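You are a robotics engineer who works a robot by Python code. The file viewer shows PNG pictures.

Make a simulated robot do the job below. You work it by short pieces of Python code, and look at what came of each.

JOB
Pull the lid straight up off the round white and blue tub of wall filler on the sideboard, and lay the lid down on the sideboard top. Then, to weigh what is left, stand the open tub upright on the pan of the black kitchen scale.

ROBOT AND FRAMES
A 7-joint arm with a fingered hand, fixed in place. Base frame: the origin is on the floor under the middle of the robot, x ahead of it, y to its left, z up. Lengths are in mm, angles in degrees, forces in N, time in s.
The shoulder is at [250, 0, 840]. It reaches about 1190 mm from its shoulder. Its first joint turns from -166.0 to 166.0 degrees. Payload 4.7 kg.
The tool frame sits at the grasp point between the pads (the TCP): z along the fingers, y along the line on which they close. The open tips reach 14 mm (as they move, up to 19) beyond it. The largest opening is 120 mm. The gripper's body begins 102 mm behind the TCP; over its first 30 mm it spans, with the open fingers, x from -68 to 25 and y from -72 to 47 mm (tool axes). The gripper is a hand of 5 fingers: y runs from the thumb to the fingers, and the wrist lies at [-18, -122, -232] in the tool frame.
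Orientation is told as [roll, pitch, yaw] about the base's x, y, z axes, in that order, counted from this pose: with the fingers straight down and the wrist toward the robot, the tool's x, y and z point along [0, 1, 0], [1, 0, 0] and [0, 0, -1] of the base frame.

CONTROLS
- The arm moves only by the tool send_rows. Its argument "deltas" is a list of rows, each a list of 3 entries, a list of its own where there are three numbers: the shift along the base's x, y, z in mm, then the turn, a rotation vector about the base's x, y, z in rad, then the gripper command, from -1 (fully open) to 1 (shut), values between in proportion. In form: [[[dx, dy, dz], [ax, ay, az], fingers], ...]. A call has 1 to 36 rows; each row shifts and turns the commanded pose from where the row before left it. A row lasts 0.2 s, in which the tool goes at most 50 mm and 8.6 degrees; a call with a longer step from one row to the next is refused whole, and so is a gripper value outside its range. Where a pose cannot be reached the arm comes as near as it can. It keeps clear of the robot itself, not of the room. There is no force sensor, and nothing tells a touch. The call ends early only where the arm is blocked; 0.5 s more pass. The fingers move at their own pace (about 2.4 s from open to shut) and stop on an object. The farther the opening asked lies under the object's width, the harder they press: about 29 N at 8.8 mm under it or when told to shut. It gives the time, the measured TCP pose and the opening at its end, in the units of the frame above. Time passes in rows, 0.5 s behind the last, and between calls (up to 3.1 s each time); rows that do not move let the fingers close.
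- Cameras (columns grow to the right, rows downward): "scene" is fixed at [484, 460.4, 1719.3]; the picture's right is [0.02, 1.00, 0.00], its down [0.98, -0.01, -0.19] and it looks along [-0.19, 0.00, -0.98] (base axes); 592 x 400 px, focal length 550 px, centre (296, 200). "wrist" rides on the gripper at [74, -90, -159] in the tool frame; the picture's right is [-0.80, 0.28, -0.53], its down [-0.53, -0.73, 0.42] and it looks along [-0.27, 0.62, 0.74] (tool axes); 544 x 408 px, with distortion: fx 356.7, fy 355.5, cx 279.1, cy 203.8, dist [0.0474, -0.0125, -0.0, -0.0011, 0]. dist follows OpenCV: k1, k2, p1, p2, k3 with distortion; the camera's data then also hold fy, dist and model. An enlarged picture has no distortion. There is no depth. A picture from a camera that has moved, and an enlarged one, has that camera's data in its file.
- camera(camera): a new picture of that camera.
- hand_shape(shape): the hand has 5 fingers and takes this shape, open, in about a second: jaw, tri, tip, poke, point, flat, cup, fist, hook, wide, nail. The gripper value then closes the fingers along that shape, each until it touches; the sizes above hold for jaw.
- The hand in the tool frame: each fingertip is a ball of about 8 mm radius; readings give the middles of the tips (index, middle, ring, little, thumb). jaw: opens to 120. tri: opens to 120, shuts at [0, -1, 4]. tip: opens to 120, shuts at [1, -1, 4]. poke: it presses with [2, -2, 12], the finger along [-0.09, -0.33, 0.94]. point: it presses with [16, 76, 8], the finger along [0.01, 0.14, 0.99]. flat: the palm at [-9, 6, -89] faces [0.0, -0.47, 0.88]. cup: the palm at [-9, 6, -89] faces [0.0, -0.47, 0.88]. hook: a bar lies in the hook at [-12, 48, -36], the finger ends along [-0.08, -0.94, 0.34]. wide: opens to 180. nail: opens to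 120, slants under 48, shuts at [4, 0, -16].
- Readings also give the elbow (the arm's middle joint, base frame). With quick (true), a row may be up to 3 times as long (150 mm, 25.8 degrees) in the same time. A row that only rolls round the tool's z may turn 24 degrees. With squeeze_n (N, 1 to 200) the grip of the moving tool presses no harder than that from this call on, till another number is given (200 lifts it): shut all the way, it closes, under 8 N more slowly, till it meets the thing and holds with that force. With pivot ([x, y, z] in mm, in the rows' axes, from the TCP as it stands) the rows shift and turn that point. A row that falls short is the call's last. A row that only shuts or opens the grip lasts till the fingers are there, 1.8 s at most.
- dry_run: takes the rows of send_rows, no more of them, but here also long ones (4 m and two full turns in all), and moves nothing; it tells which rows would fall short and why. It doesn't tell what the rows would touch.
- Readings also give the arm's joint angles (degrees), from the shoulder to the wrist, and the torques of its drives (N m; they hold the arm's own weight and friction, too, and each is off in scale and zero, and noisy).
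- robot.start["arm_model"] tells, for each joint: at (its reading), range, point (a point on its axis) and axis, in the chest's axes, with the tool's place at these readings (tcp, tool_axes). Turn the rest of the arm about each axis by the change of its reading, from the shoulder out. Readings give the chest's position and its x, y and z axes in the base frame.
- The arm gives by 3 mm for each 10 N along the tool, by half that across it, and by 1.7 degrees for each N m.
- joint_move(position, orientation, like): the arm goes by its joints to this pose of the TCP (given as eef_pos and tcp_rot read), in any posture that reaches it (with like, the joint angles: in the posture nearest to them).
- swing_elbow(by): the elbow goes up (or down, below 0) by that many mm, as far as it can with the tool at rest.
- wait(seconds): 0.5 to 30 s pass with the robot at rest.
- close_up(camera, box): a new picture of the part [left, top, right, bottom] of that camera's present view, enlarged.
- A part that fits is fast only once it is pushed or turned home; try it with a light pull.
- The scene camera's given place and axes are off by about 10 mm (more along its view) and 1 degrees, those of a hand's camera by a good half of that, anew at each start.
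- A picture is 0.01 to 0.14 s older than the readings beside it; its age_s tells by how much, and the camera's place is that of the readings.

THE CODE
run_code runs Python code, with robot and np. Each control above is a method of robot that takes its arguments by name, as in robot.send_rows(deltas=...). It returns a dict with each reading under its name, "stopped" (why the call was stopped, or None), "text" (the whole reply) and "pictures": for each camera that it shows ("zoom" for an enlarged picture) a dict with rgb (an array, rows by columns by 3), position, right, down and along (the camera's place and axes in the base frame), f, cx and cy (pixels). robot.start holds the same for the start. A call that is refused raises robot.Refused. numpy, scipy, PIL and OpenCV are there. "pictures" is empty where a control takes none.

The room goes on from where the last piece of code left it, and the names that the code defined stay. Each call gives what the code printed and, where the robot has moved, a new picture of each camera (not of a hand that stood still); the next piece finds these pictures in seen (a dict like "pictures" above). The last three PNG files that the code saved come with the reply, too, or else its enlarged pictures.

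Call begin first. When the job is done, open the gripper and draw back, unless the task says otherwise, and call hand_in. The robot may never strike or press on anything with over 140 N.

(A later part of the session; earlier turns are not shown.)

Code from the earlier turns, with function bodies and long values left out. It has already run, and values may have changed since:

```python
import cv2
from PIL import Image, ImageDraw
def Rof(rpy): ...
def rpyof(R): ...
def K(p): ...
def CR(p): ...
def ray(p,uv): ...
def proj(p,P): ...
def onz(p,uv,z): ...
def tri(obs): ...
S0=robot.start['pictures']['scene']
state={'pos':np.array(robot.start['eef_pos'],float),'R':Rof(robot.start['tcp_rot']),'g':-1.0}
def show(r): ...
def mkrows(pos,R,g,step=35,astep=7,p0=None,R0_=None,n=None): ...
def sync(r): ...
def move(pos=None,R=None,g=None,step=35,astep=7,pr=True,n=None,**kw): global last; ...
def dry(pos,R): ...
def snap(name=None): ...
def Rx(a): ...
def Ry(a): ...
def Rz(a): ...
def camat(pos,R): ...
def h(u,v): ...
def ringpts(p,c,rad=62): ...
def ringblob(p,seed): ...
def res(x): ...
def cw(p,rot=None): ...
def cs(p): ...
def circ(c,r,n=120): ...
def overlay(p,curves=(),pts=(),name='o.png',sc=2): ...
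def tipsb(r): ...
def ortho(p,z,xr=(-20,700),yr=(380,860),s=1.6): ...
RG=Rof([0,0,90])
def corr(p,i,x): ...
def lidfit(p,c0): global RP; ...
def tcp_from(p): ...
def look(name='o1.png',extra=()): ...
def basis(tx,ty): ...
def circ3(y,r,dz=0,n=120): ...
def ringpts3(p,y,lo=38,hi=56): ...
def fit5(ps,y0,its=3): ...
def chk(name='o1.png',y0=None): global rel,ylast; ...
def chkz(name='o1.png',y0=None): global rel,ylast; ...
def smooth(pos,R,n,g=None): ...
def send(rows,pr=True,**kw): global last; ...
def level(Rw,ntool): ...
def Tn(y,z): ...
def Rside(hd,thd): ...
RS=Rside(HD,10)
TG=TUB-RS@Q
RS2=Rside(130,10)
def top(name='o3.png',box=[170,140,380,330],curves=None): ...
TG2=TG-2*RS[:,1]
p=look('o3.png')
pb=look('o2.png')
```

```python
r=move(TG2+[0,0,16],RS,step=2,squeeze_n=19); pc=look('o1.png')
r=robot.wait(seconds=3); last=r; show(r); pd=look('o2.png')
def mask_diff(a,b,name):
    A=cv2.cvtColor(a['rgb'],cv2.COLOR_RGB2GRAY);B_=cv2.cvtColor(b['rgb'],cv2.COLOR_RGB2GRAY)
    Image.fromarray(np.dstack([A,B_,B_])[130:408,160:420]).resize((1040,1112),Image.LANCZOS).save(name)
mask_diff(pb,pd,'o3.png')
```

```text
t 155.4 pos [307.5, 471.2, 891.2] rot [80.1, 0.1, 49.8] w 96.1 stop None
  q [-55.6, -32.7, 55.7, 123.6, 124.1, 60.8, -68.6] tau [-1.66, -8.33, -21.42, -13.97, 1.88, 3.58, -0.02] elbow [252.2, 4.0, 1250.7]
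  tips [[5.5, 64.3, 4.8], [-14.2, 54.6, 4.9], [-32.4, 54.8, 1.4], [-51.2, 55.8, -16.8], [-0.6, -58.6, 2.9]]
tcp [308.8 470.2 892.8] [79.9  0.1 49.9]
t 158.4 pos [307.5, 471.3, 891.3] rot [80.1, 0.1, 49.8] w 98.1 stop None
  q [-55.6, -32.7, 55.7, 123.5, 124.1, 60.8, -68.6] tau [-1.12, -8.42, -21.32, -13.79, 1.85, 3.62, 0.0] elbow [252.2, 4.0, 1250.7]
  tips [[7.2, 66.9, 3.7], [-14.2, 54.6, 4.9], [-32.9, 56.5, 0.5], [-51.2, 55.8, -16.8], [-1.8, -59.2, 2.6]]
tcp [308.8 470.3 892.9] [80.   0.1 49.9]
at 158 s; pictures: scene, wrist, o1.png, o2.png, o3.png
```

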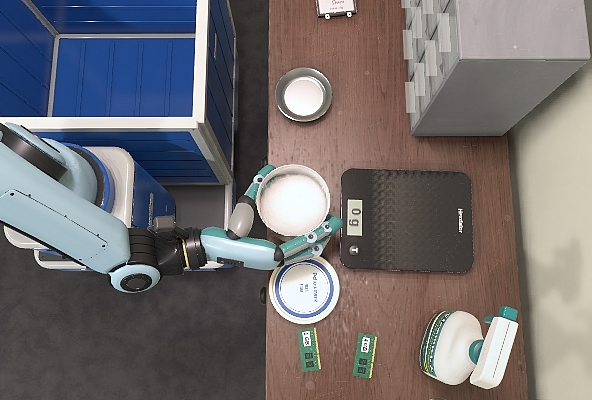

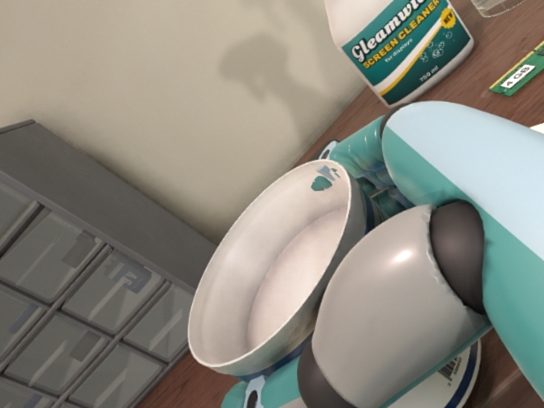

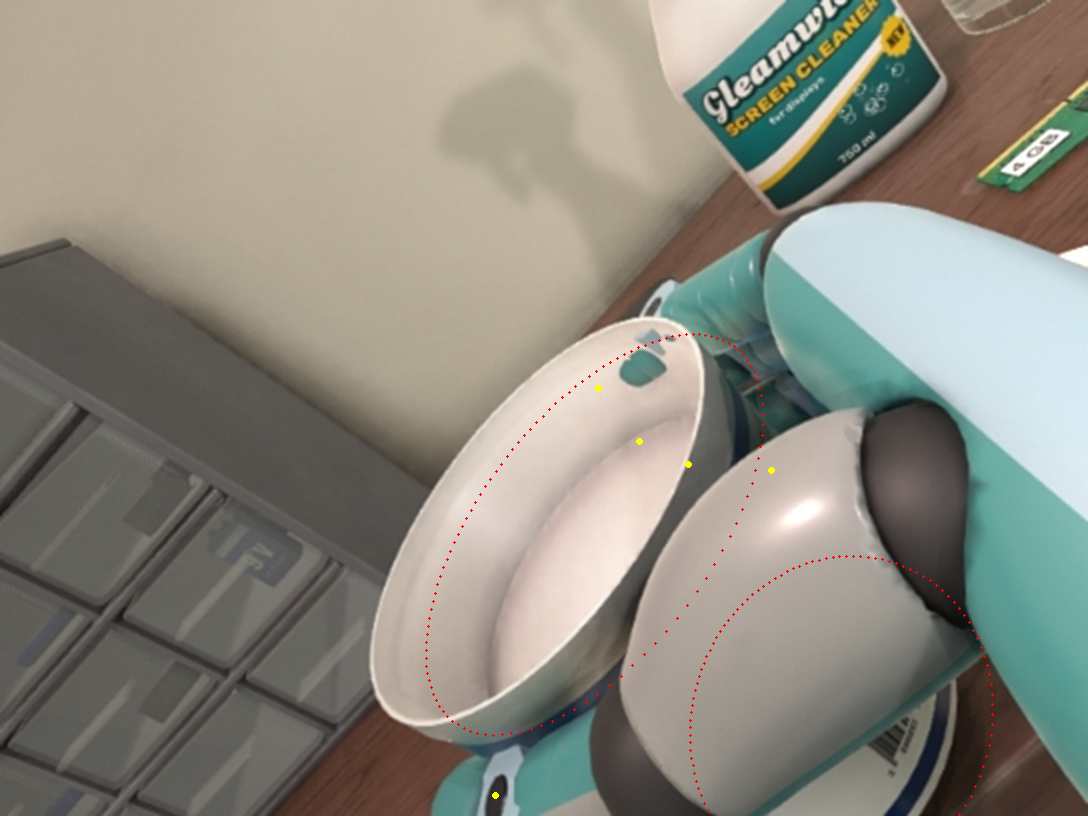

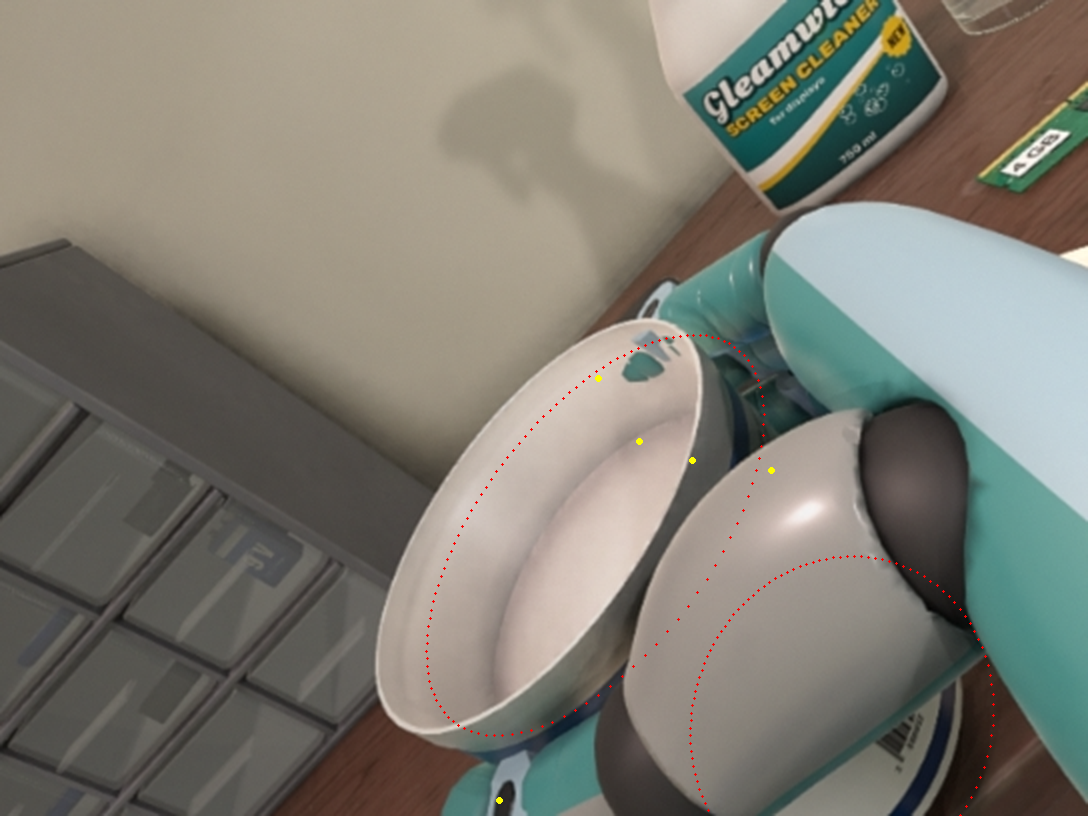

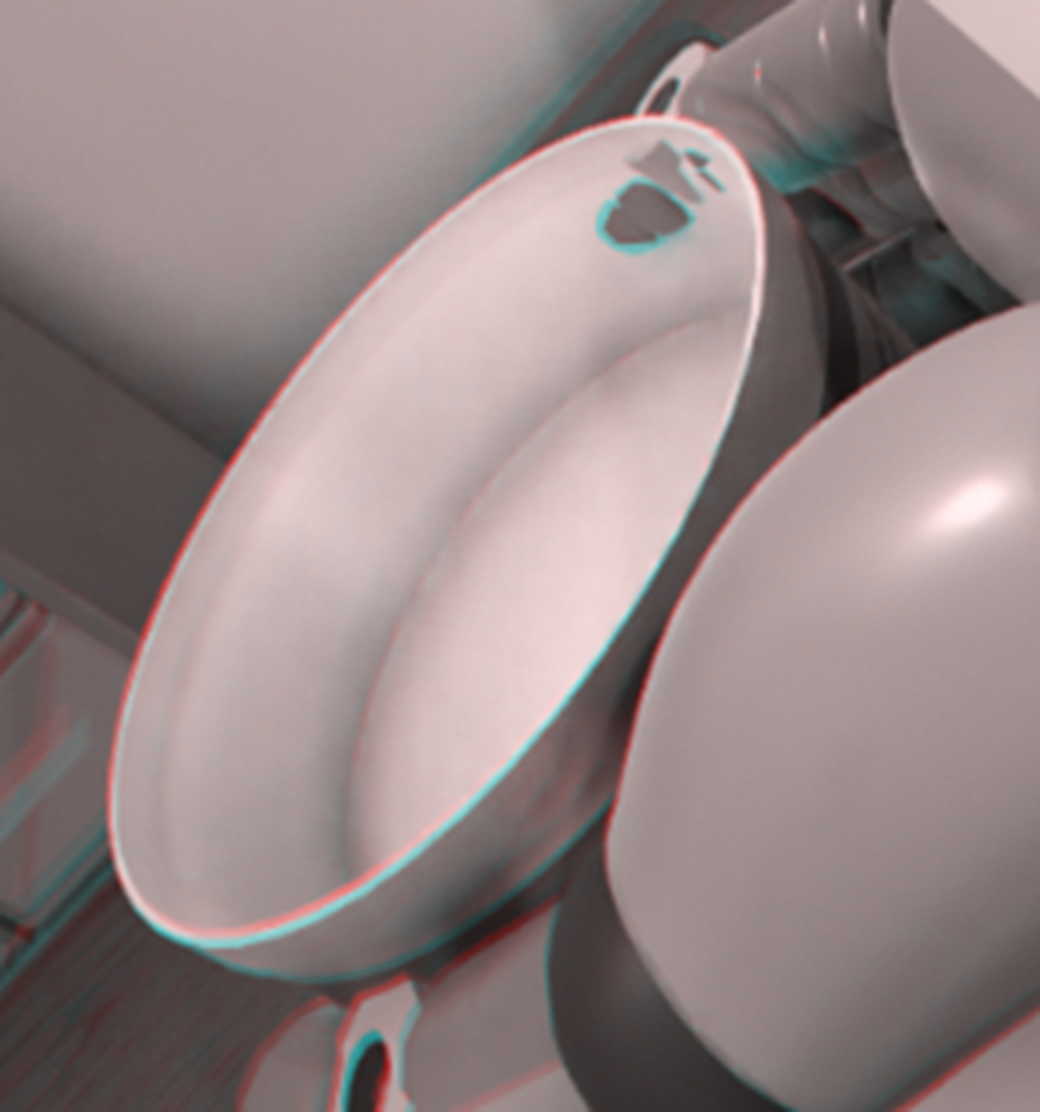

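```python
DEST=np.array([329,662.])
TD=np.r_[DEST-np.array([10.4,-12.4]),TG2[2]+18]
rows=smooth(TG2+[0,0,52],RS,6)+smooth(TD+[0,0,34],RS2,18)+smooth(TD+[0,0,14],RS2,5)
r=send(rows)
cur=[circ([*DEST,906.5+18+12],55),circ([*DEST,818],49)]
pe=look('o1.png'); Z=top('o2.png',box=[300,140,500,300])
```

```text
t 164.8 pos [319.4, 673.5, 908.3] rot [79.6, -0.1, 39.9] w 97.5 stop None
  q [-73.5, -15.8, 55.9, 99.5, 152.6, 44.4, -78.8] tau [-1.02, -17.26, -27.36, -16.2, 1.03, 3.85, -0.06] elbow [288.2, 119.3, 1233.1]
  tips [[5.9, 65.5, 3.8], [-14.2, 54.6, 4.9], [-34.2, 55.3, 0.8], [-51.4, 54.8, -15.2], [-0.3, -57.8, 2.9]]
tcp [319.7 672.6 908.6] [79.6 -0.2 40. ]
at 165 s; pictures: scene, wrist, o1.png, o2.png
```

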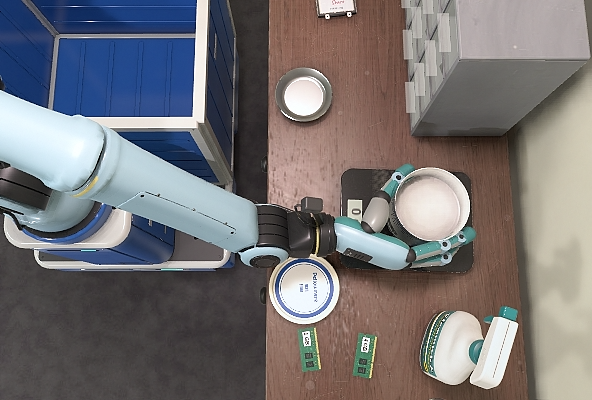

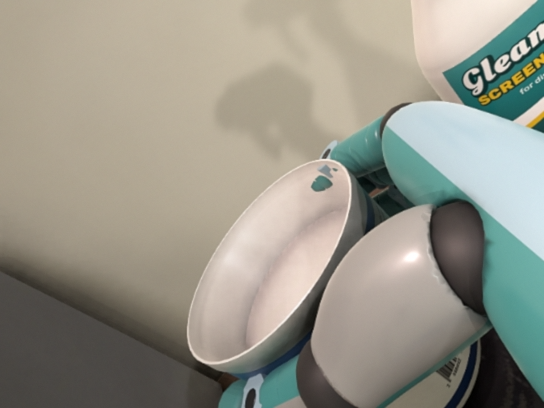

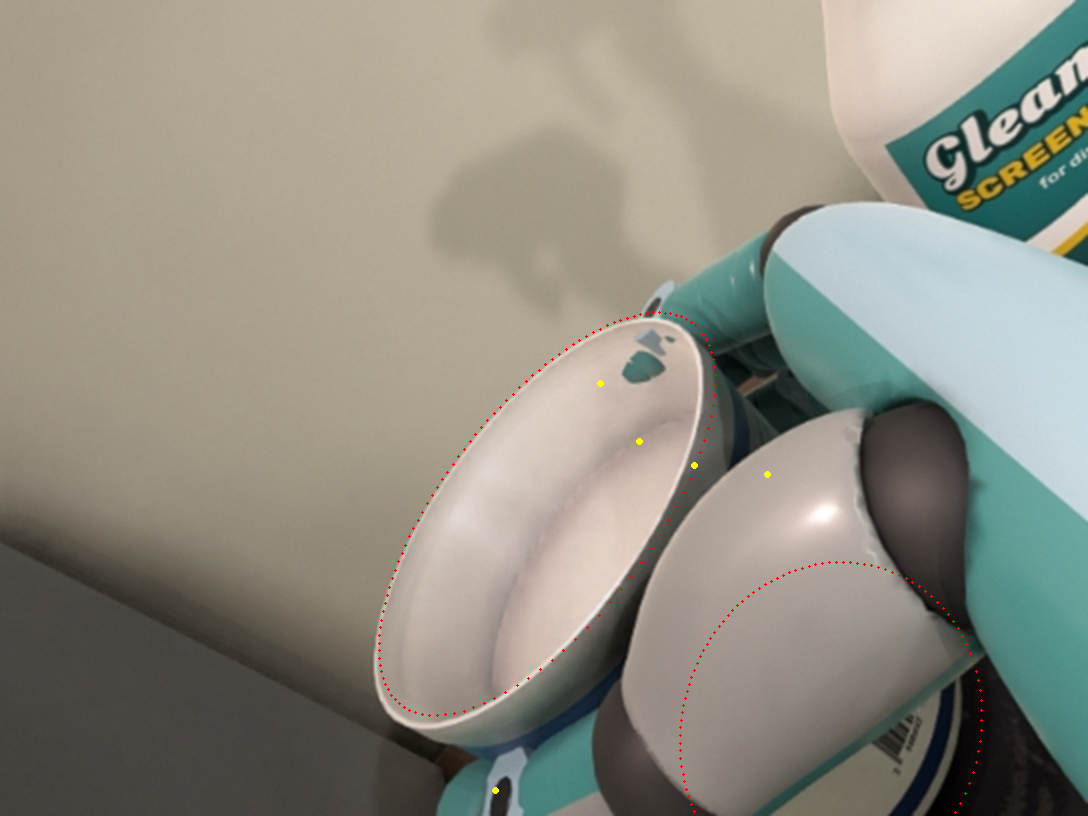

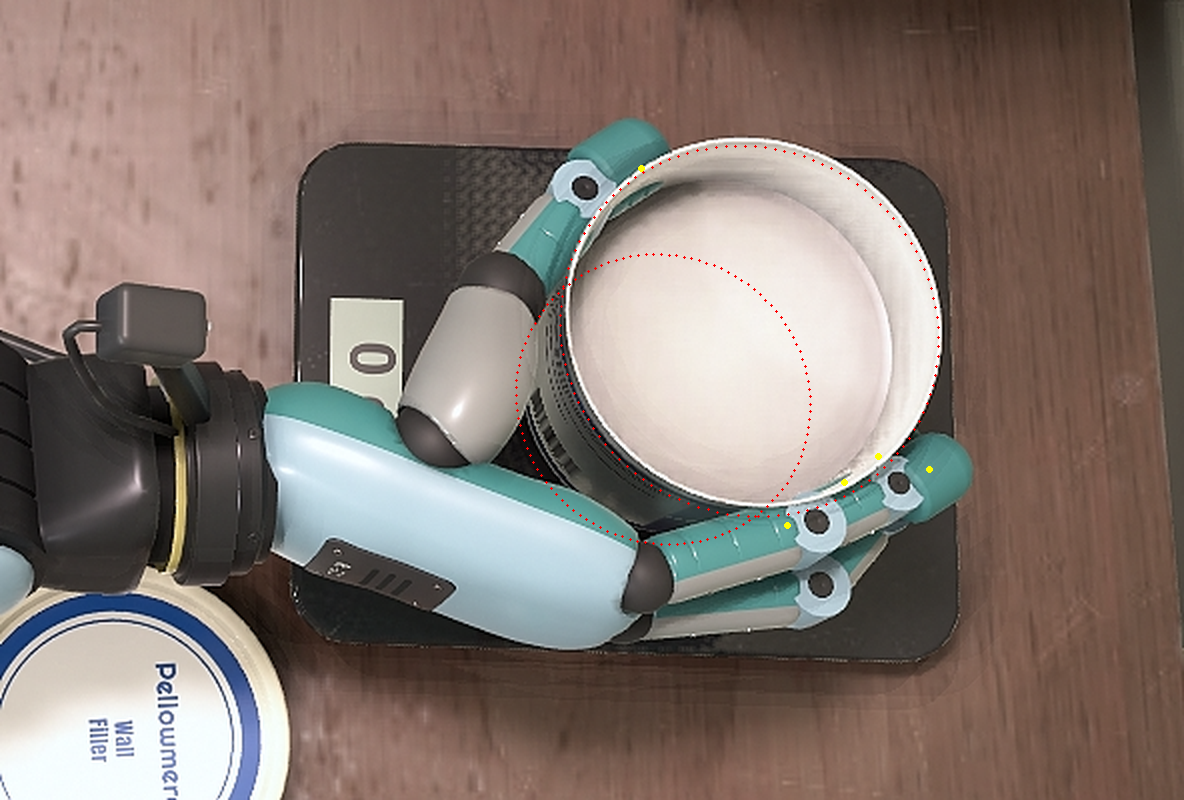

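```python
TD2=TD+[2,0,0]
r=move(TD2+[0,0,6],RS2,step=2.5,pr=False); print(6,r['eef_pos'],r['joint torques'])
for dz in (4,2.5,1,-0.5,-2,-3.5,-5):
    r=move(TD2+[0,0,dz],RS2,pr=False); print(dz,r['eef_pos'],r['joint torques'])
    if r['joint torques'][5]<2.5: break
pf=look('o1.png'); Z=top('o2.png',box=[300,140,500,300],curves=[circ([*DEST,818],49)])
```

```text
6 [322.4, 674.7, 899.1] [-0.78, -17.25, -27.11, -16.36, 1.09, 3.99, -0.07]
4 [320.0, 674.4, 898.6] [-0.96, -17.21, -27.16, -16.12, 1.1, 3.98, -0.07]
2.5 [320.0, 674.7, 897.1] [-1.7, -17.35, -26.99, -16.11, 0.94, 3.89, 0.0]
1 [320.1, 675.0, 896.6] [-1.02, -15.99, -25.29, -15.02, 0.83, 3.32, -0.1]
-0.5 [321.6, 673.9, 895.9] [-0.66, -14.85, -23.77, -13.92, 0.71, 2.65, -0.17]
-2 [321.8, 674.3, 895.4] [-2.39, -14.0, -21.56, -11.93, 0.31, 1.93, -0.22]
tcp [323.3 673.5 895.5] [79.7 -0.4 39.9]
at 169 s; pictures: scene, wrist, o1.png, o2.png
```

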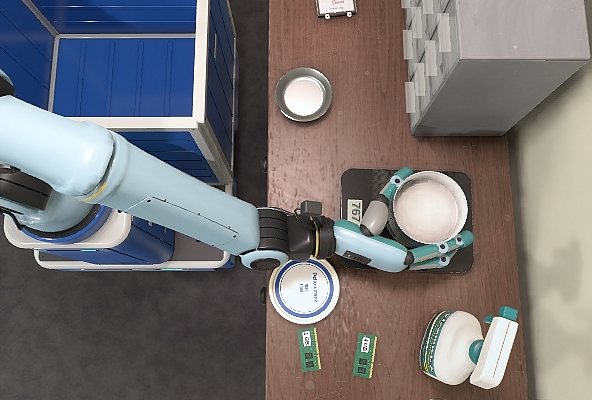

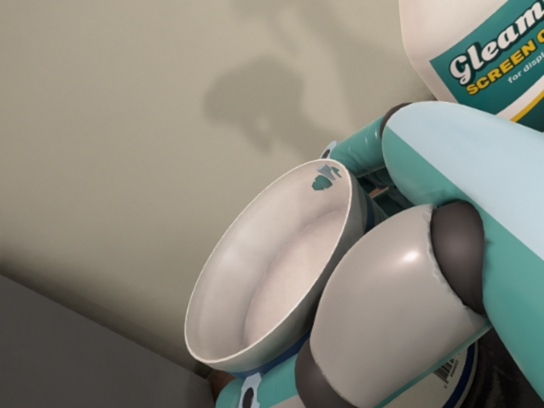

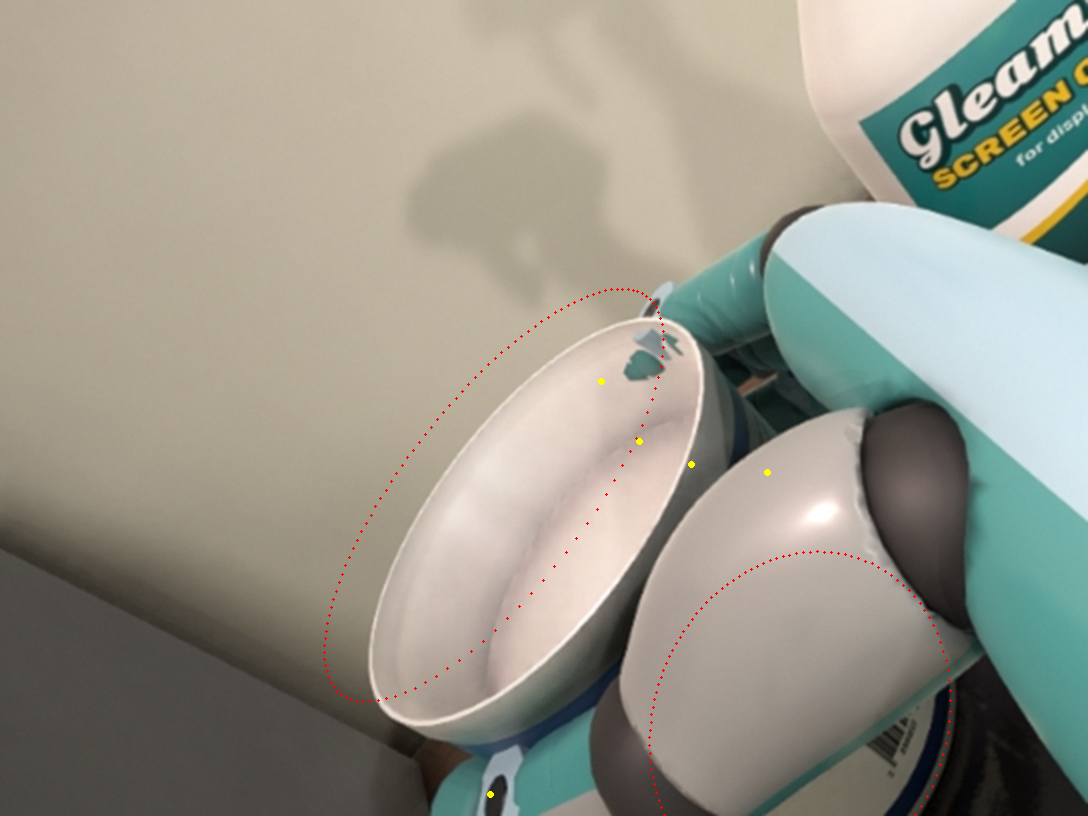

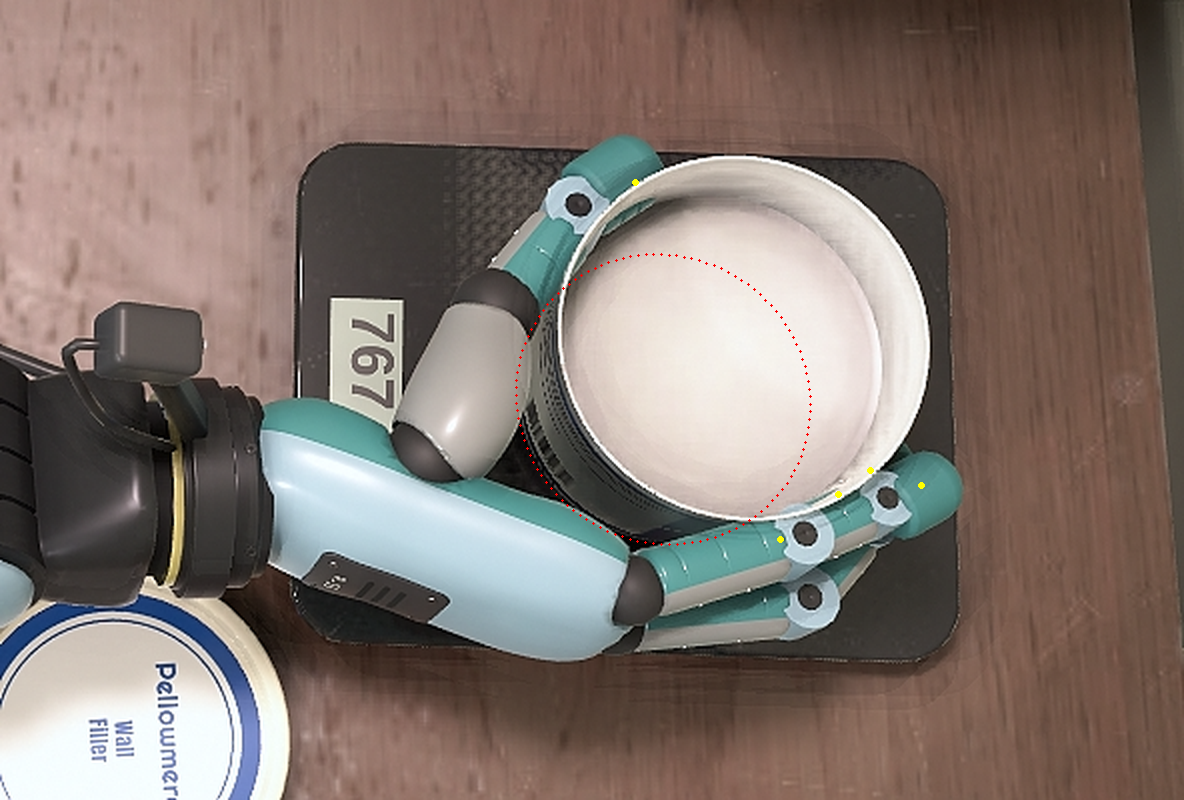

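```python
r=move(g=-0.35,n=3,pr=False)
r=move(g=-0.8,n=4); Z=top('o1.png',box=[300,140,500,300],curves=[circ([*DEST,818],49)])
ap2=np.array([np.cos(np.radians(130)),np.sin(np.radians(130)),0])
r=move(state['pos']-55*ap2+[0,0,8],RS2,step=12); Z=top('o2.png',box=[300,140,500,340],curves=[circ([*DEST,818],49)])
```

```text
t 172.4 pos [320.7, 675.3, 893.0] rot [79.7, 0.2, 39.9] w 162.4 stop None
  q [-73.3, -14.8, 57.0, 99.1, 153.1, 45.8, -79.4] tau [-0.92, -13.95, -22.02, -12.13, 0.36, 2.1, -0.27] elbow [286.5, 129.3, 1228.8]
  tips [[7.5, 88.8, -11.6], [-13.0, 91.1, -9.6], [-32.4, 90.5, -13.9], [-51.6, 84.9, -36.1], [0.2, -90.9, -9.7]]
t 173.9 pos [354.9, 632.9, 900.2] rot [79.8, 0.3, 39.8] w 162.4 stop None
  q [-66.9, -18.3, 56.2, 103.8, 145.1, 48.3, -75.0] tau [-0.67, -12.72, -21.29, -11.72, 0.44, 2.09, -0.25] elbow [292.3, 99.0, 1240.3]
  tips [[7.5, 88.8, -11.6], [-13.0, 91.1, -9.6], [-32.4, 90.5, -13.9], [-51.6, 84.9, -36.1], [0.2, -90.9, -9.7]]
at 174 s; pictures: scene, wrist, o1.png, o2.png
```

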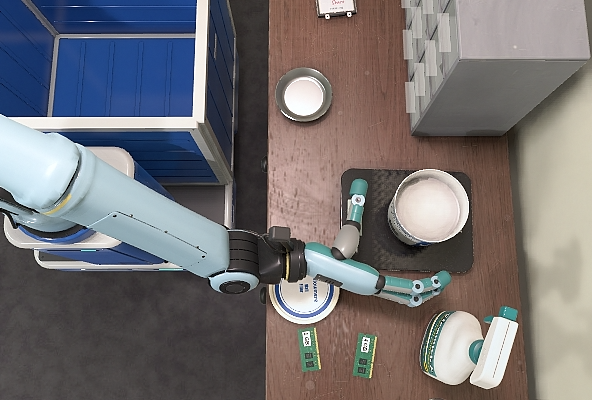

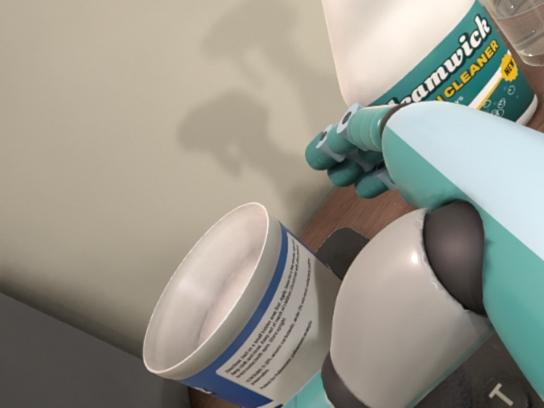

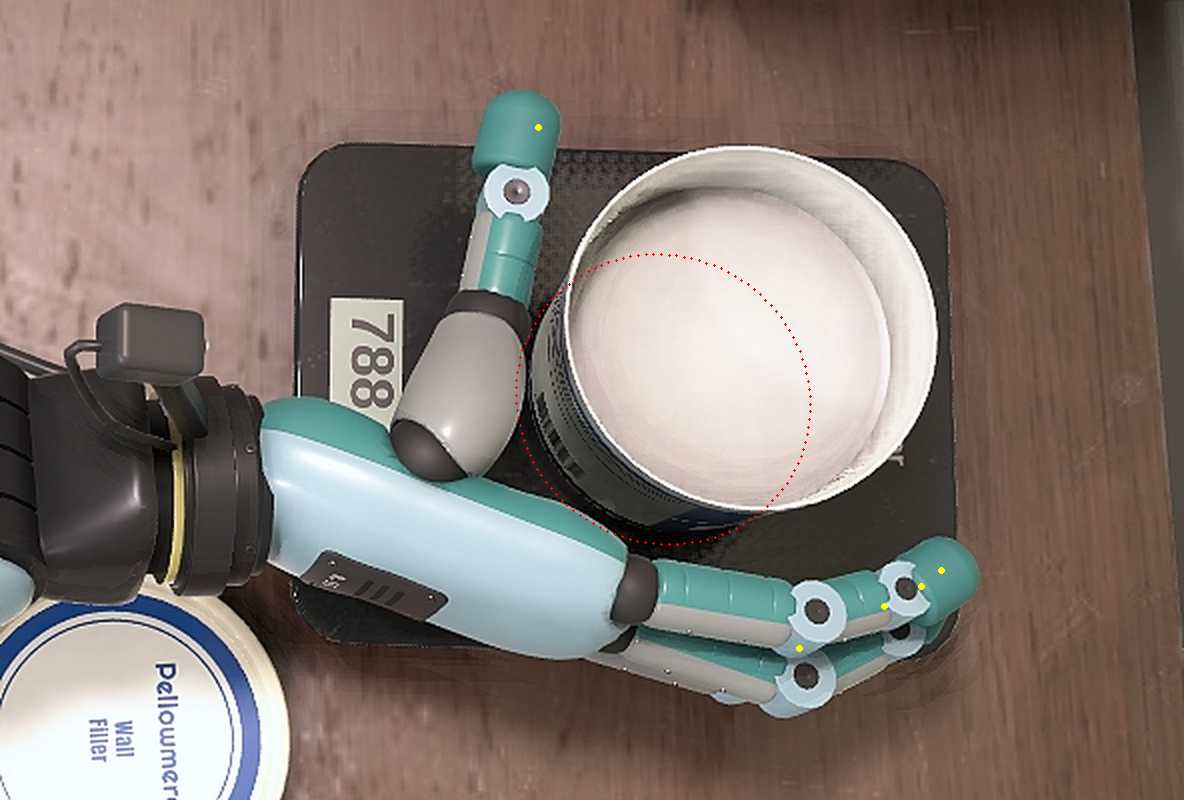

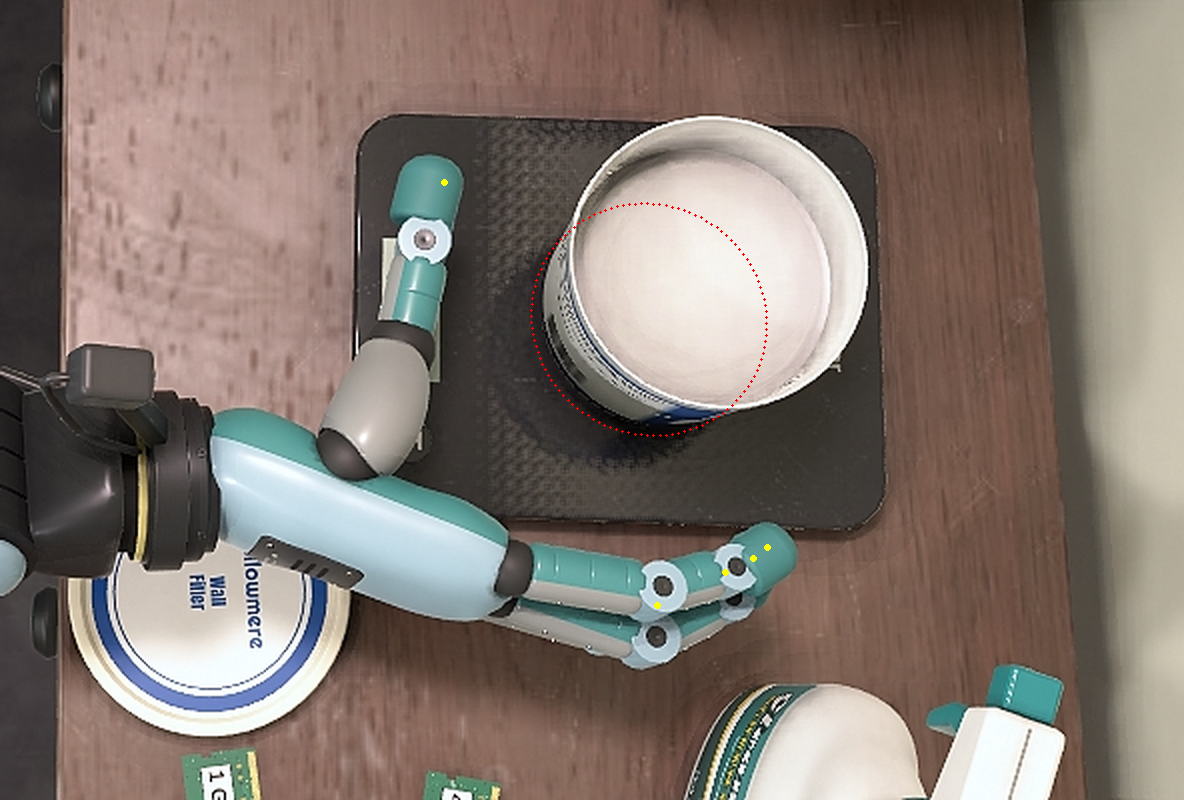

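```python
r=move(state['pos']+[10,-90,40],RS2,step=20,pr=False)
r=move([460,380,1050],RS2,pr=False)
r=move([480,290,1080],RG,g=-1)
r=robot.wait(seconds=2); last=r
cur=[]; p=look('o1.png')
Z=top('o2.png',box=[250,140,520,390],curves=[])
S9=robot.camera(camera='scene')['pictures']['scene']
A=cv2.cvtColor(S0['rgb'],cv2.COLOR_RGB2GRAY);B_=cv2.cvtColor(S9['rgb'],cv2.COLOR_RGB2GRAY)
Image.fromarray(np.dstack([A,B_,B_])).resize((1184,800),Image.LANCZOS).save('o3.png')
```

```text
t 180.8 pos [478.2, 289.5, 1077.6] rot [-0.2, -0.1, 90.0] w 179.9 stop None
  q [-34.2, -34.4, 24.9, 102.3, 32.5, 67.7, -63.2] tau [-1.53, -3.09, -13.16, -14.51, 1.45, -0.82, -0.07] elbow [137.9, -76.1, 1289.3]
  tips [[6.3, 97.9, -19.0], [-12.4, 98.6, -17.5], [-33.4, 99.2, -23.1], [-54.9, 93.3, -46.1], [-0.1, -100.2, -19.0]]
tcp [ 477.7  289.3 1077.3] [-0.4  0.  90.1]
at 183 s; pictures: scene, wrist, o1.png, o2.png, o3.png
```

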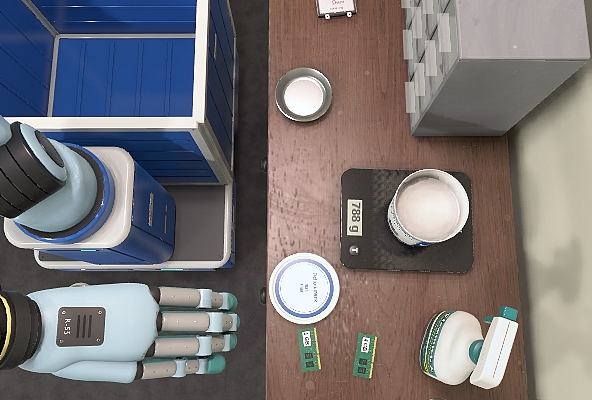

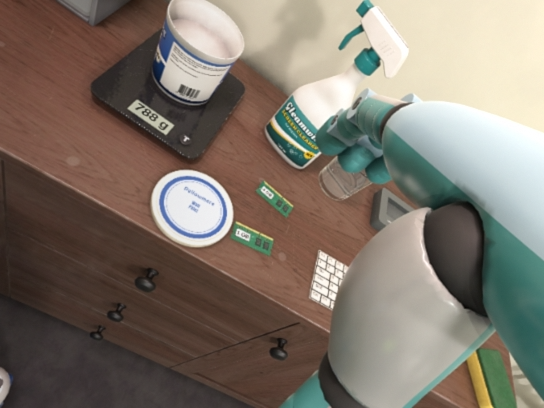

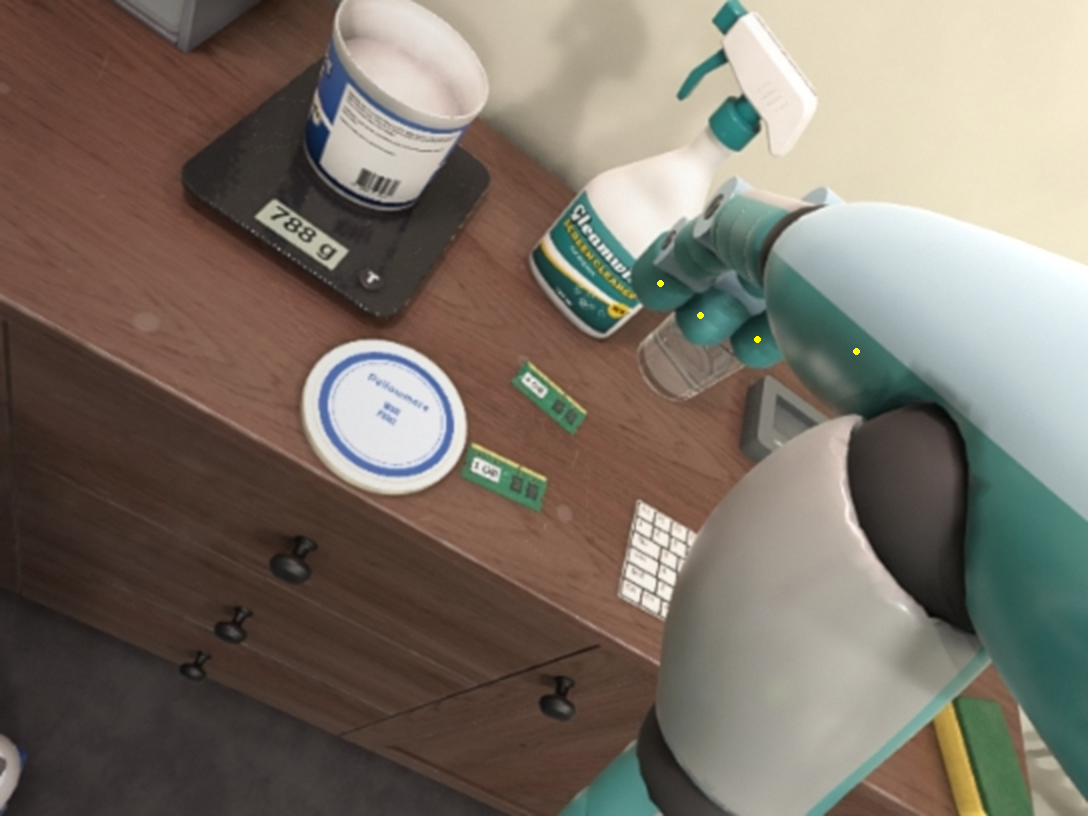

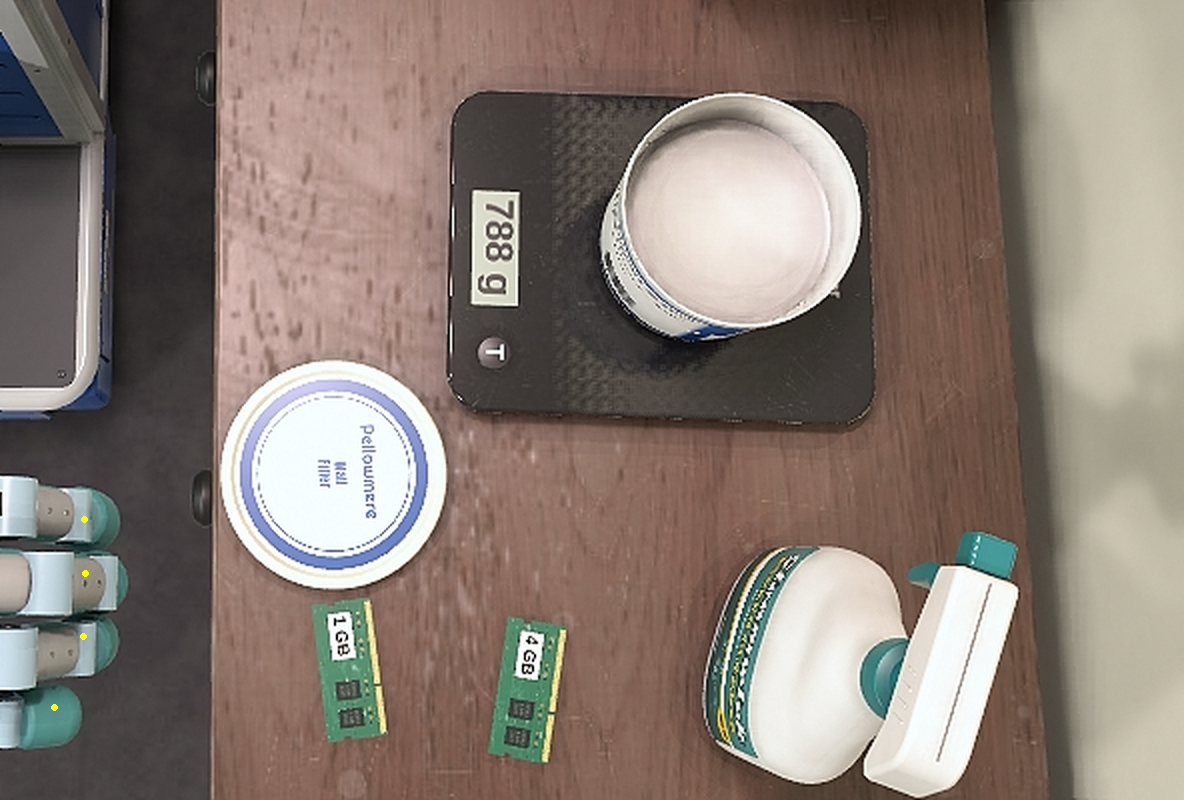

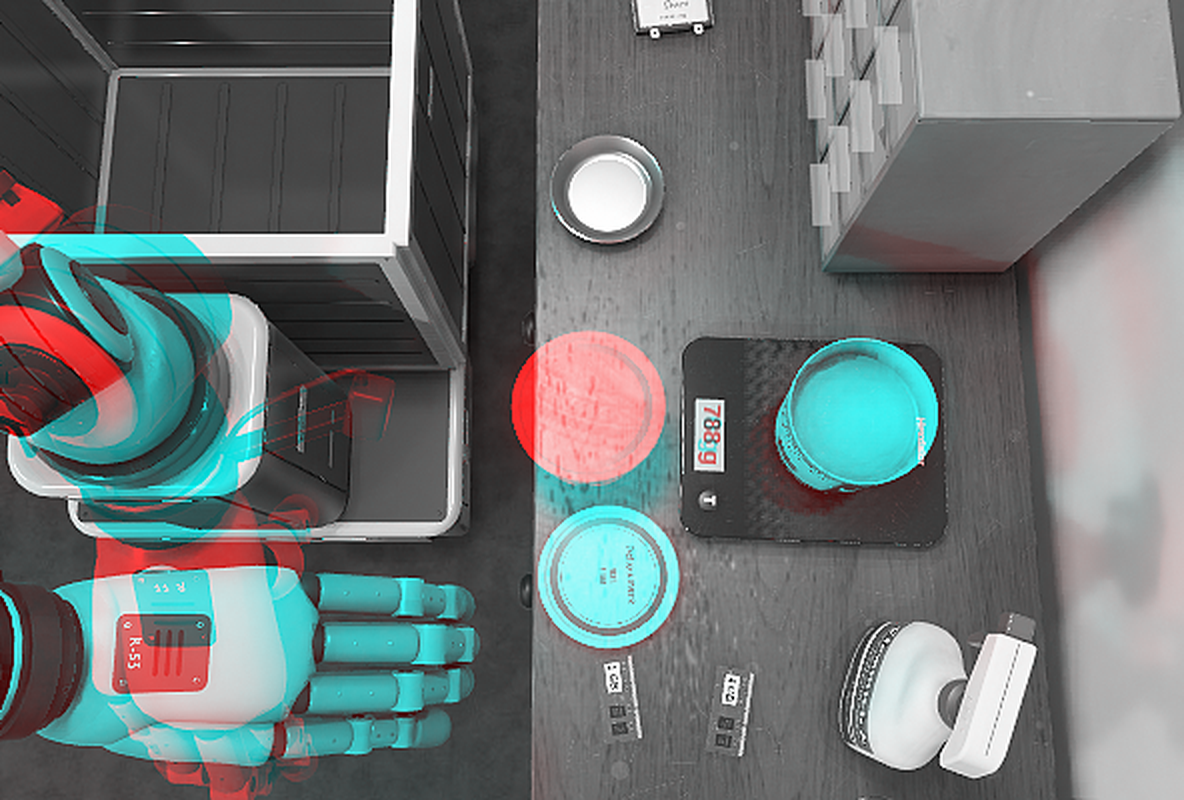

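Request:
hand_in()

```text
Handed in.
```

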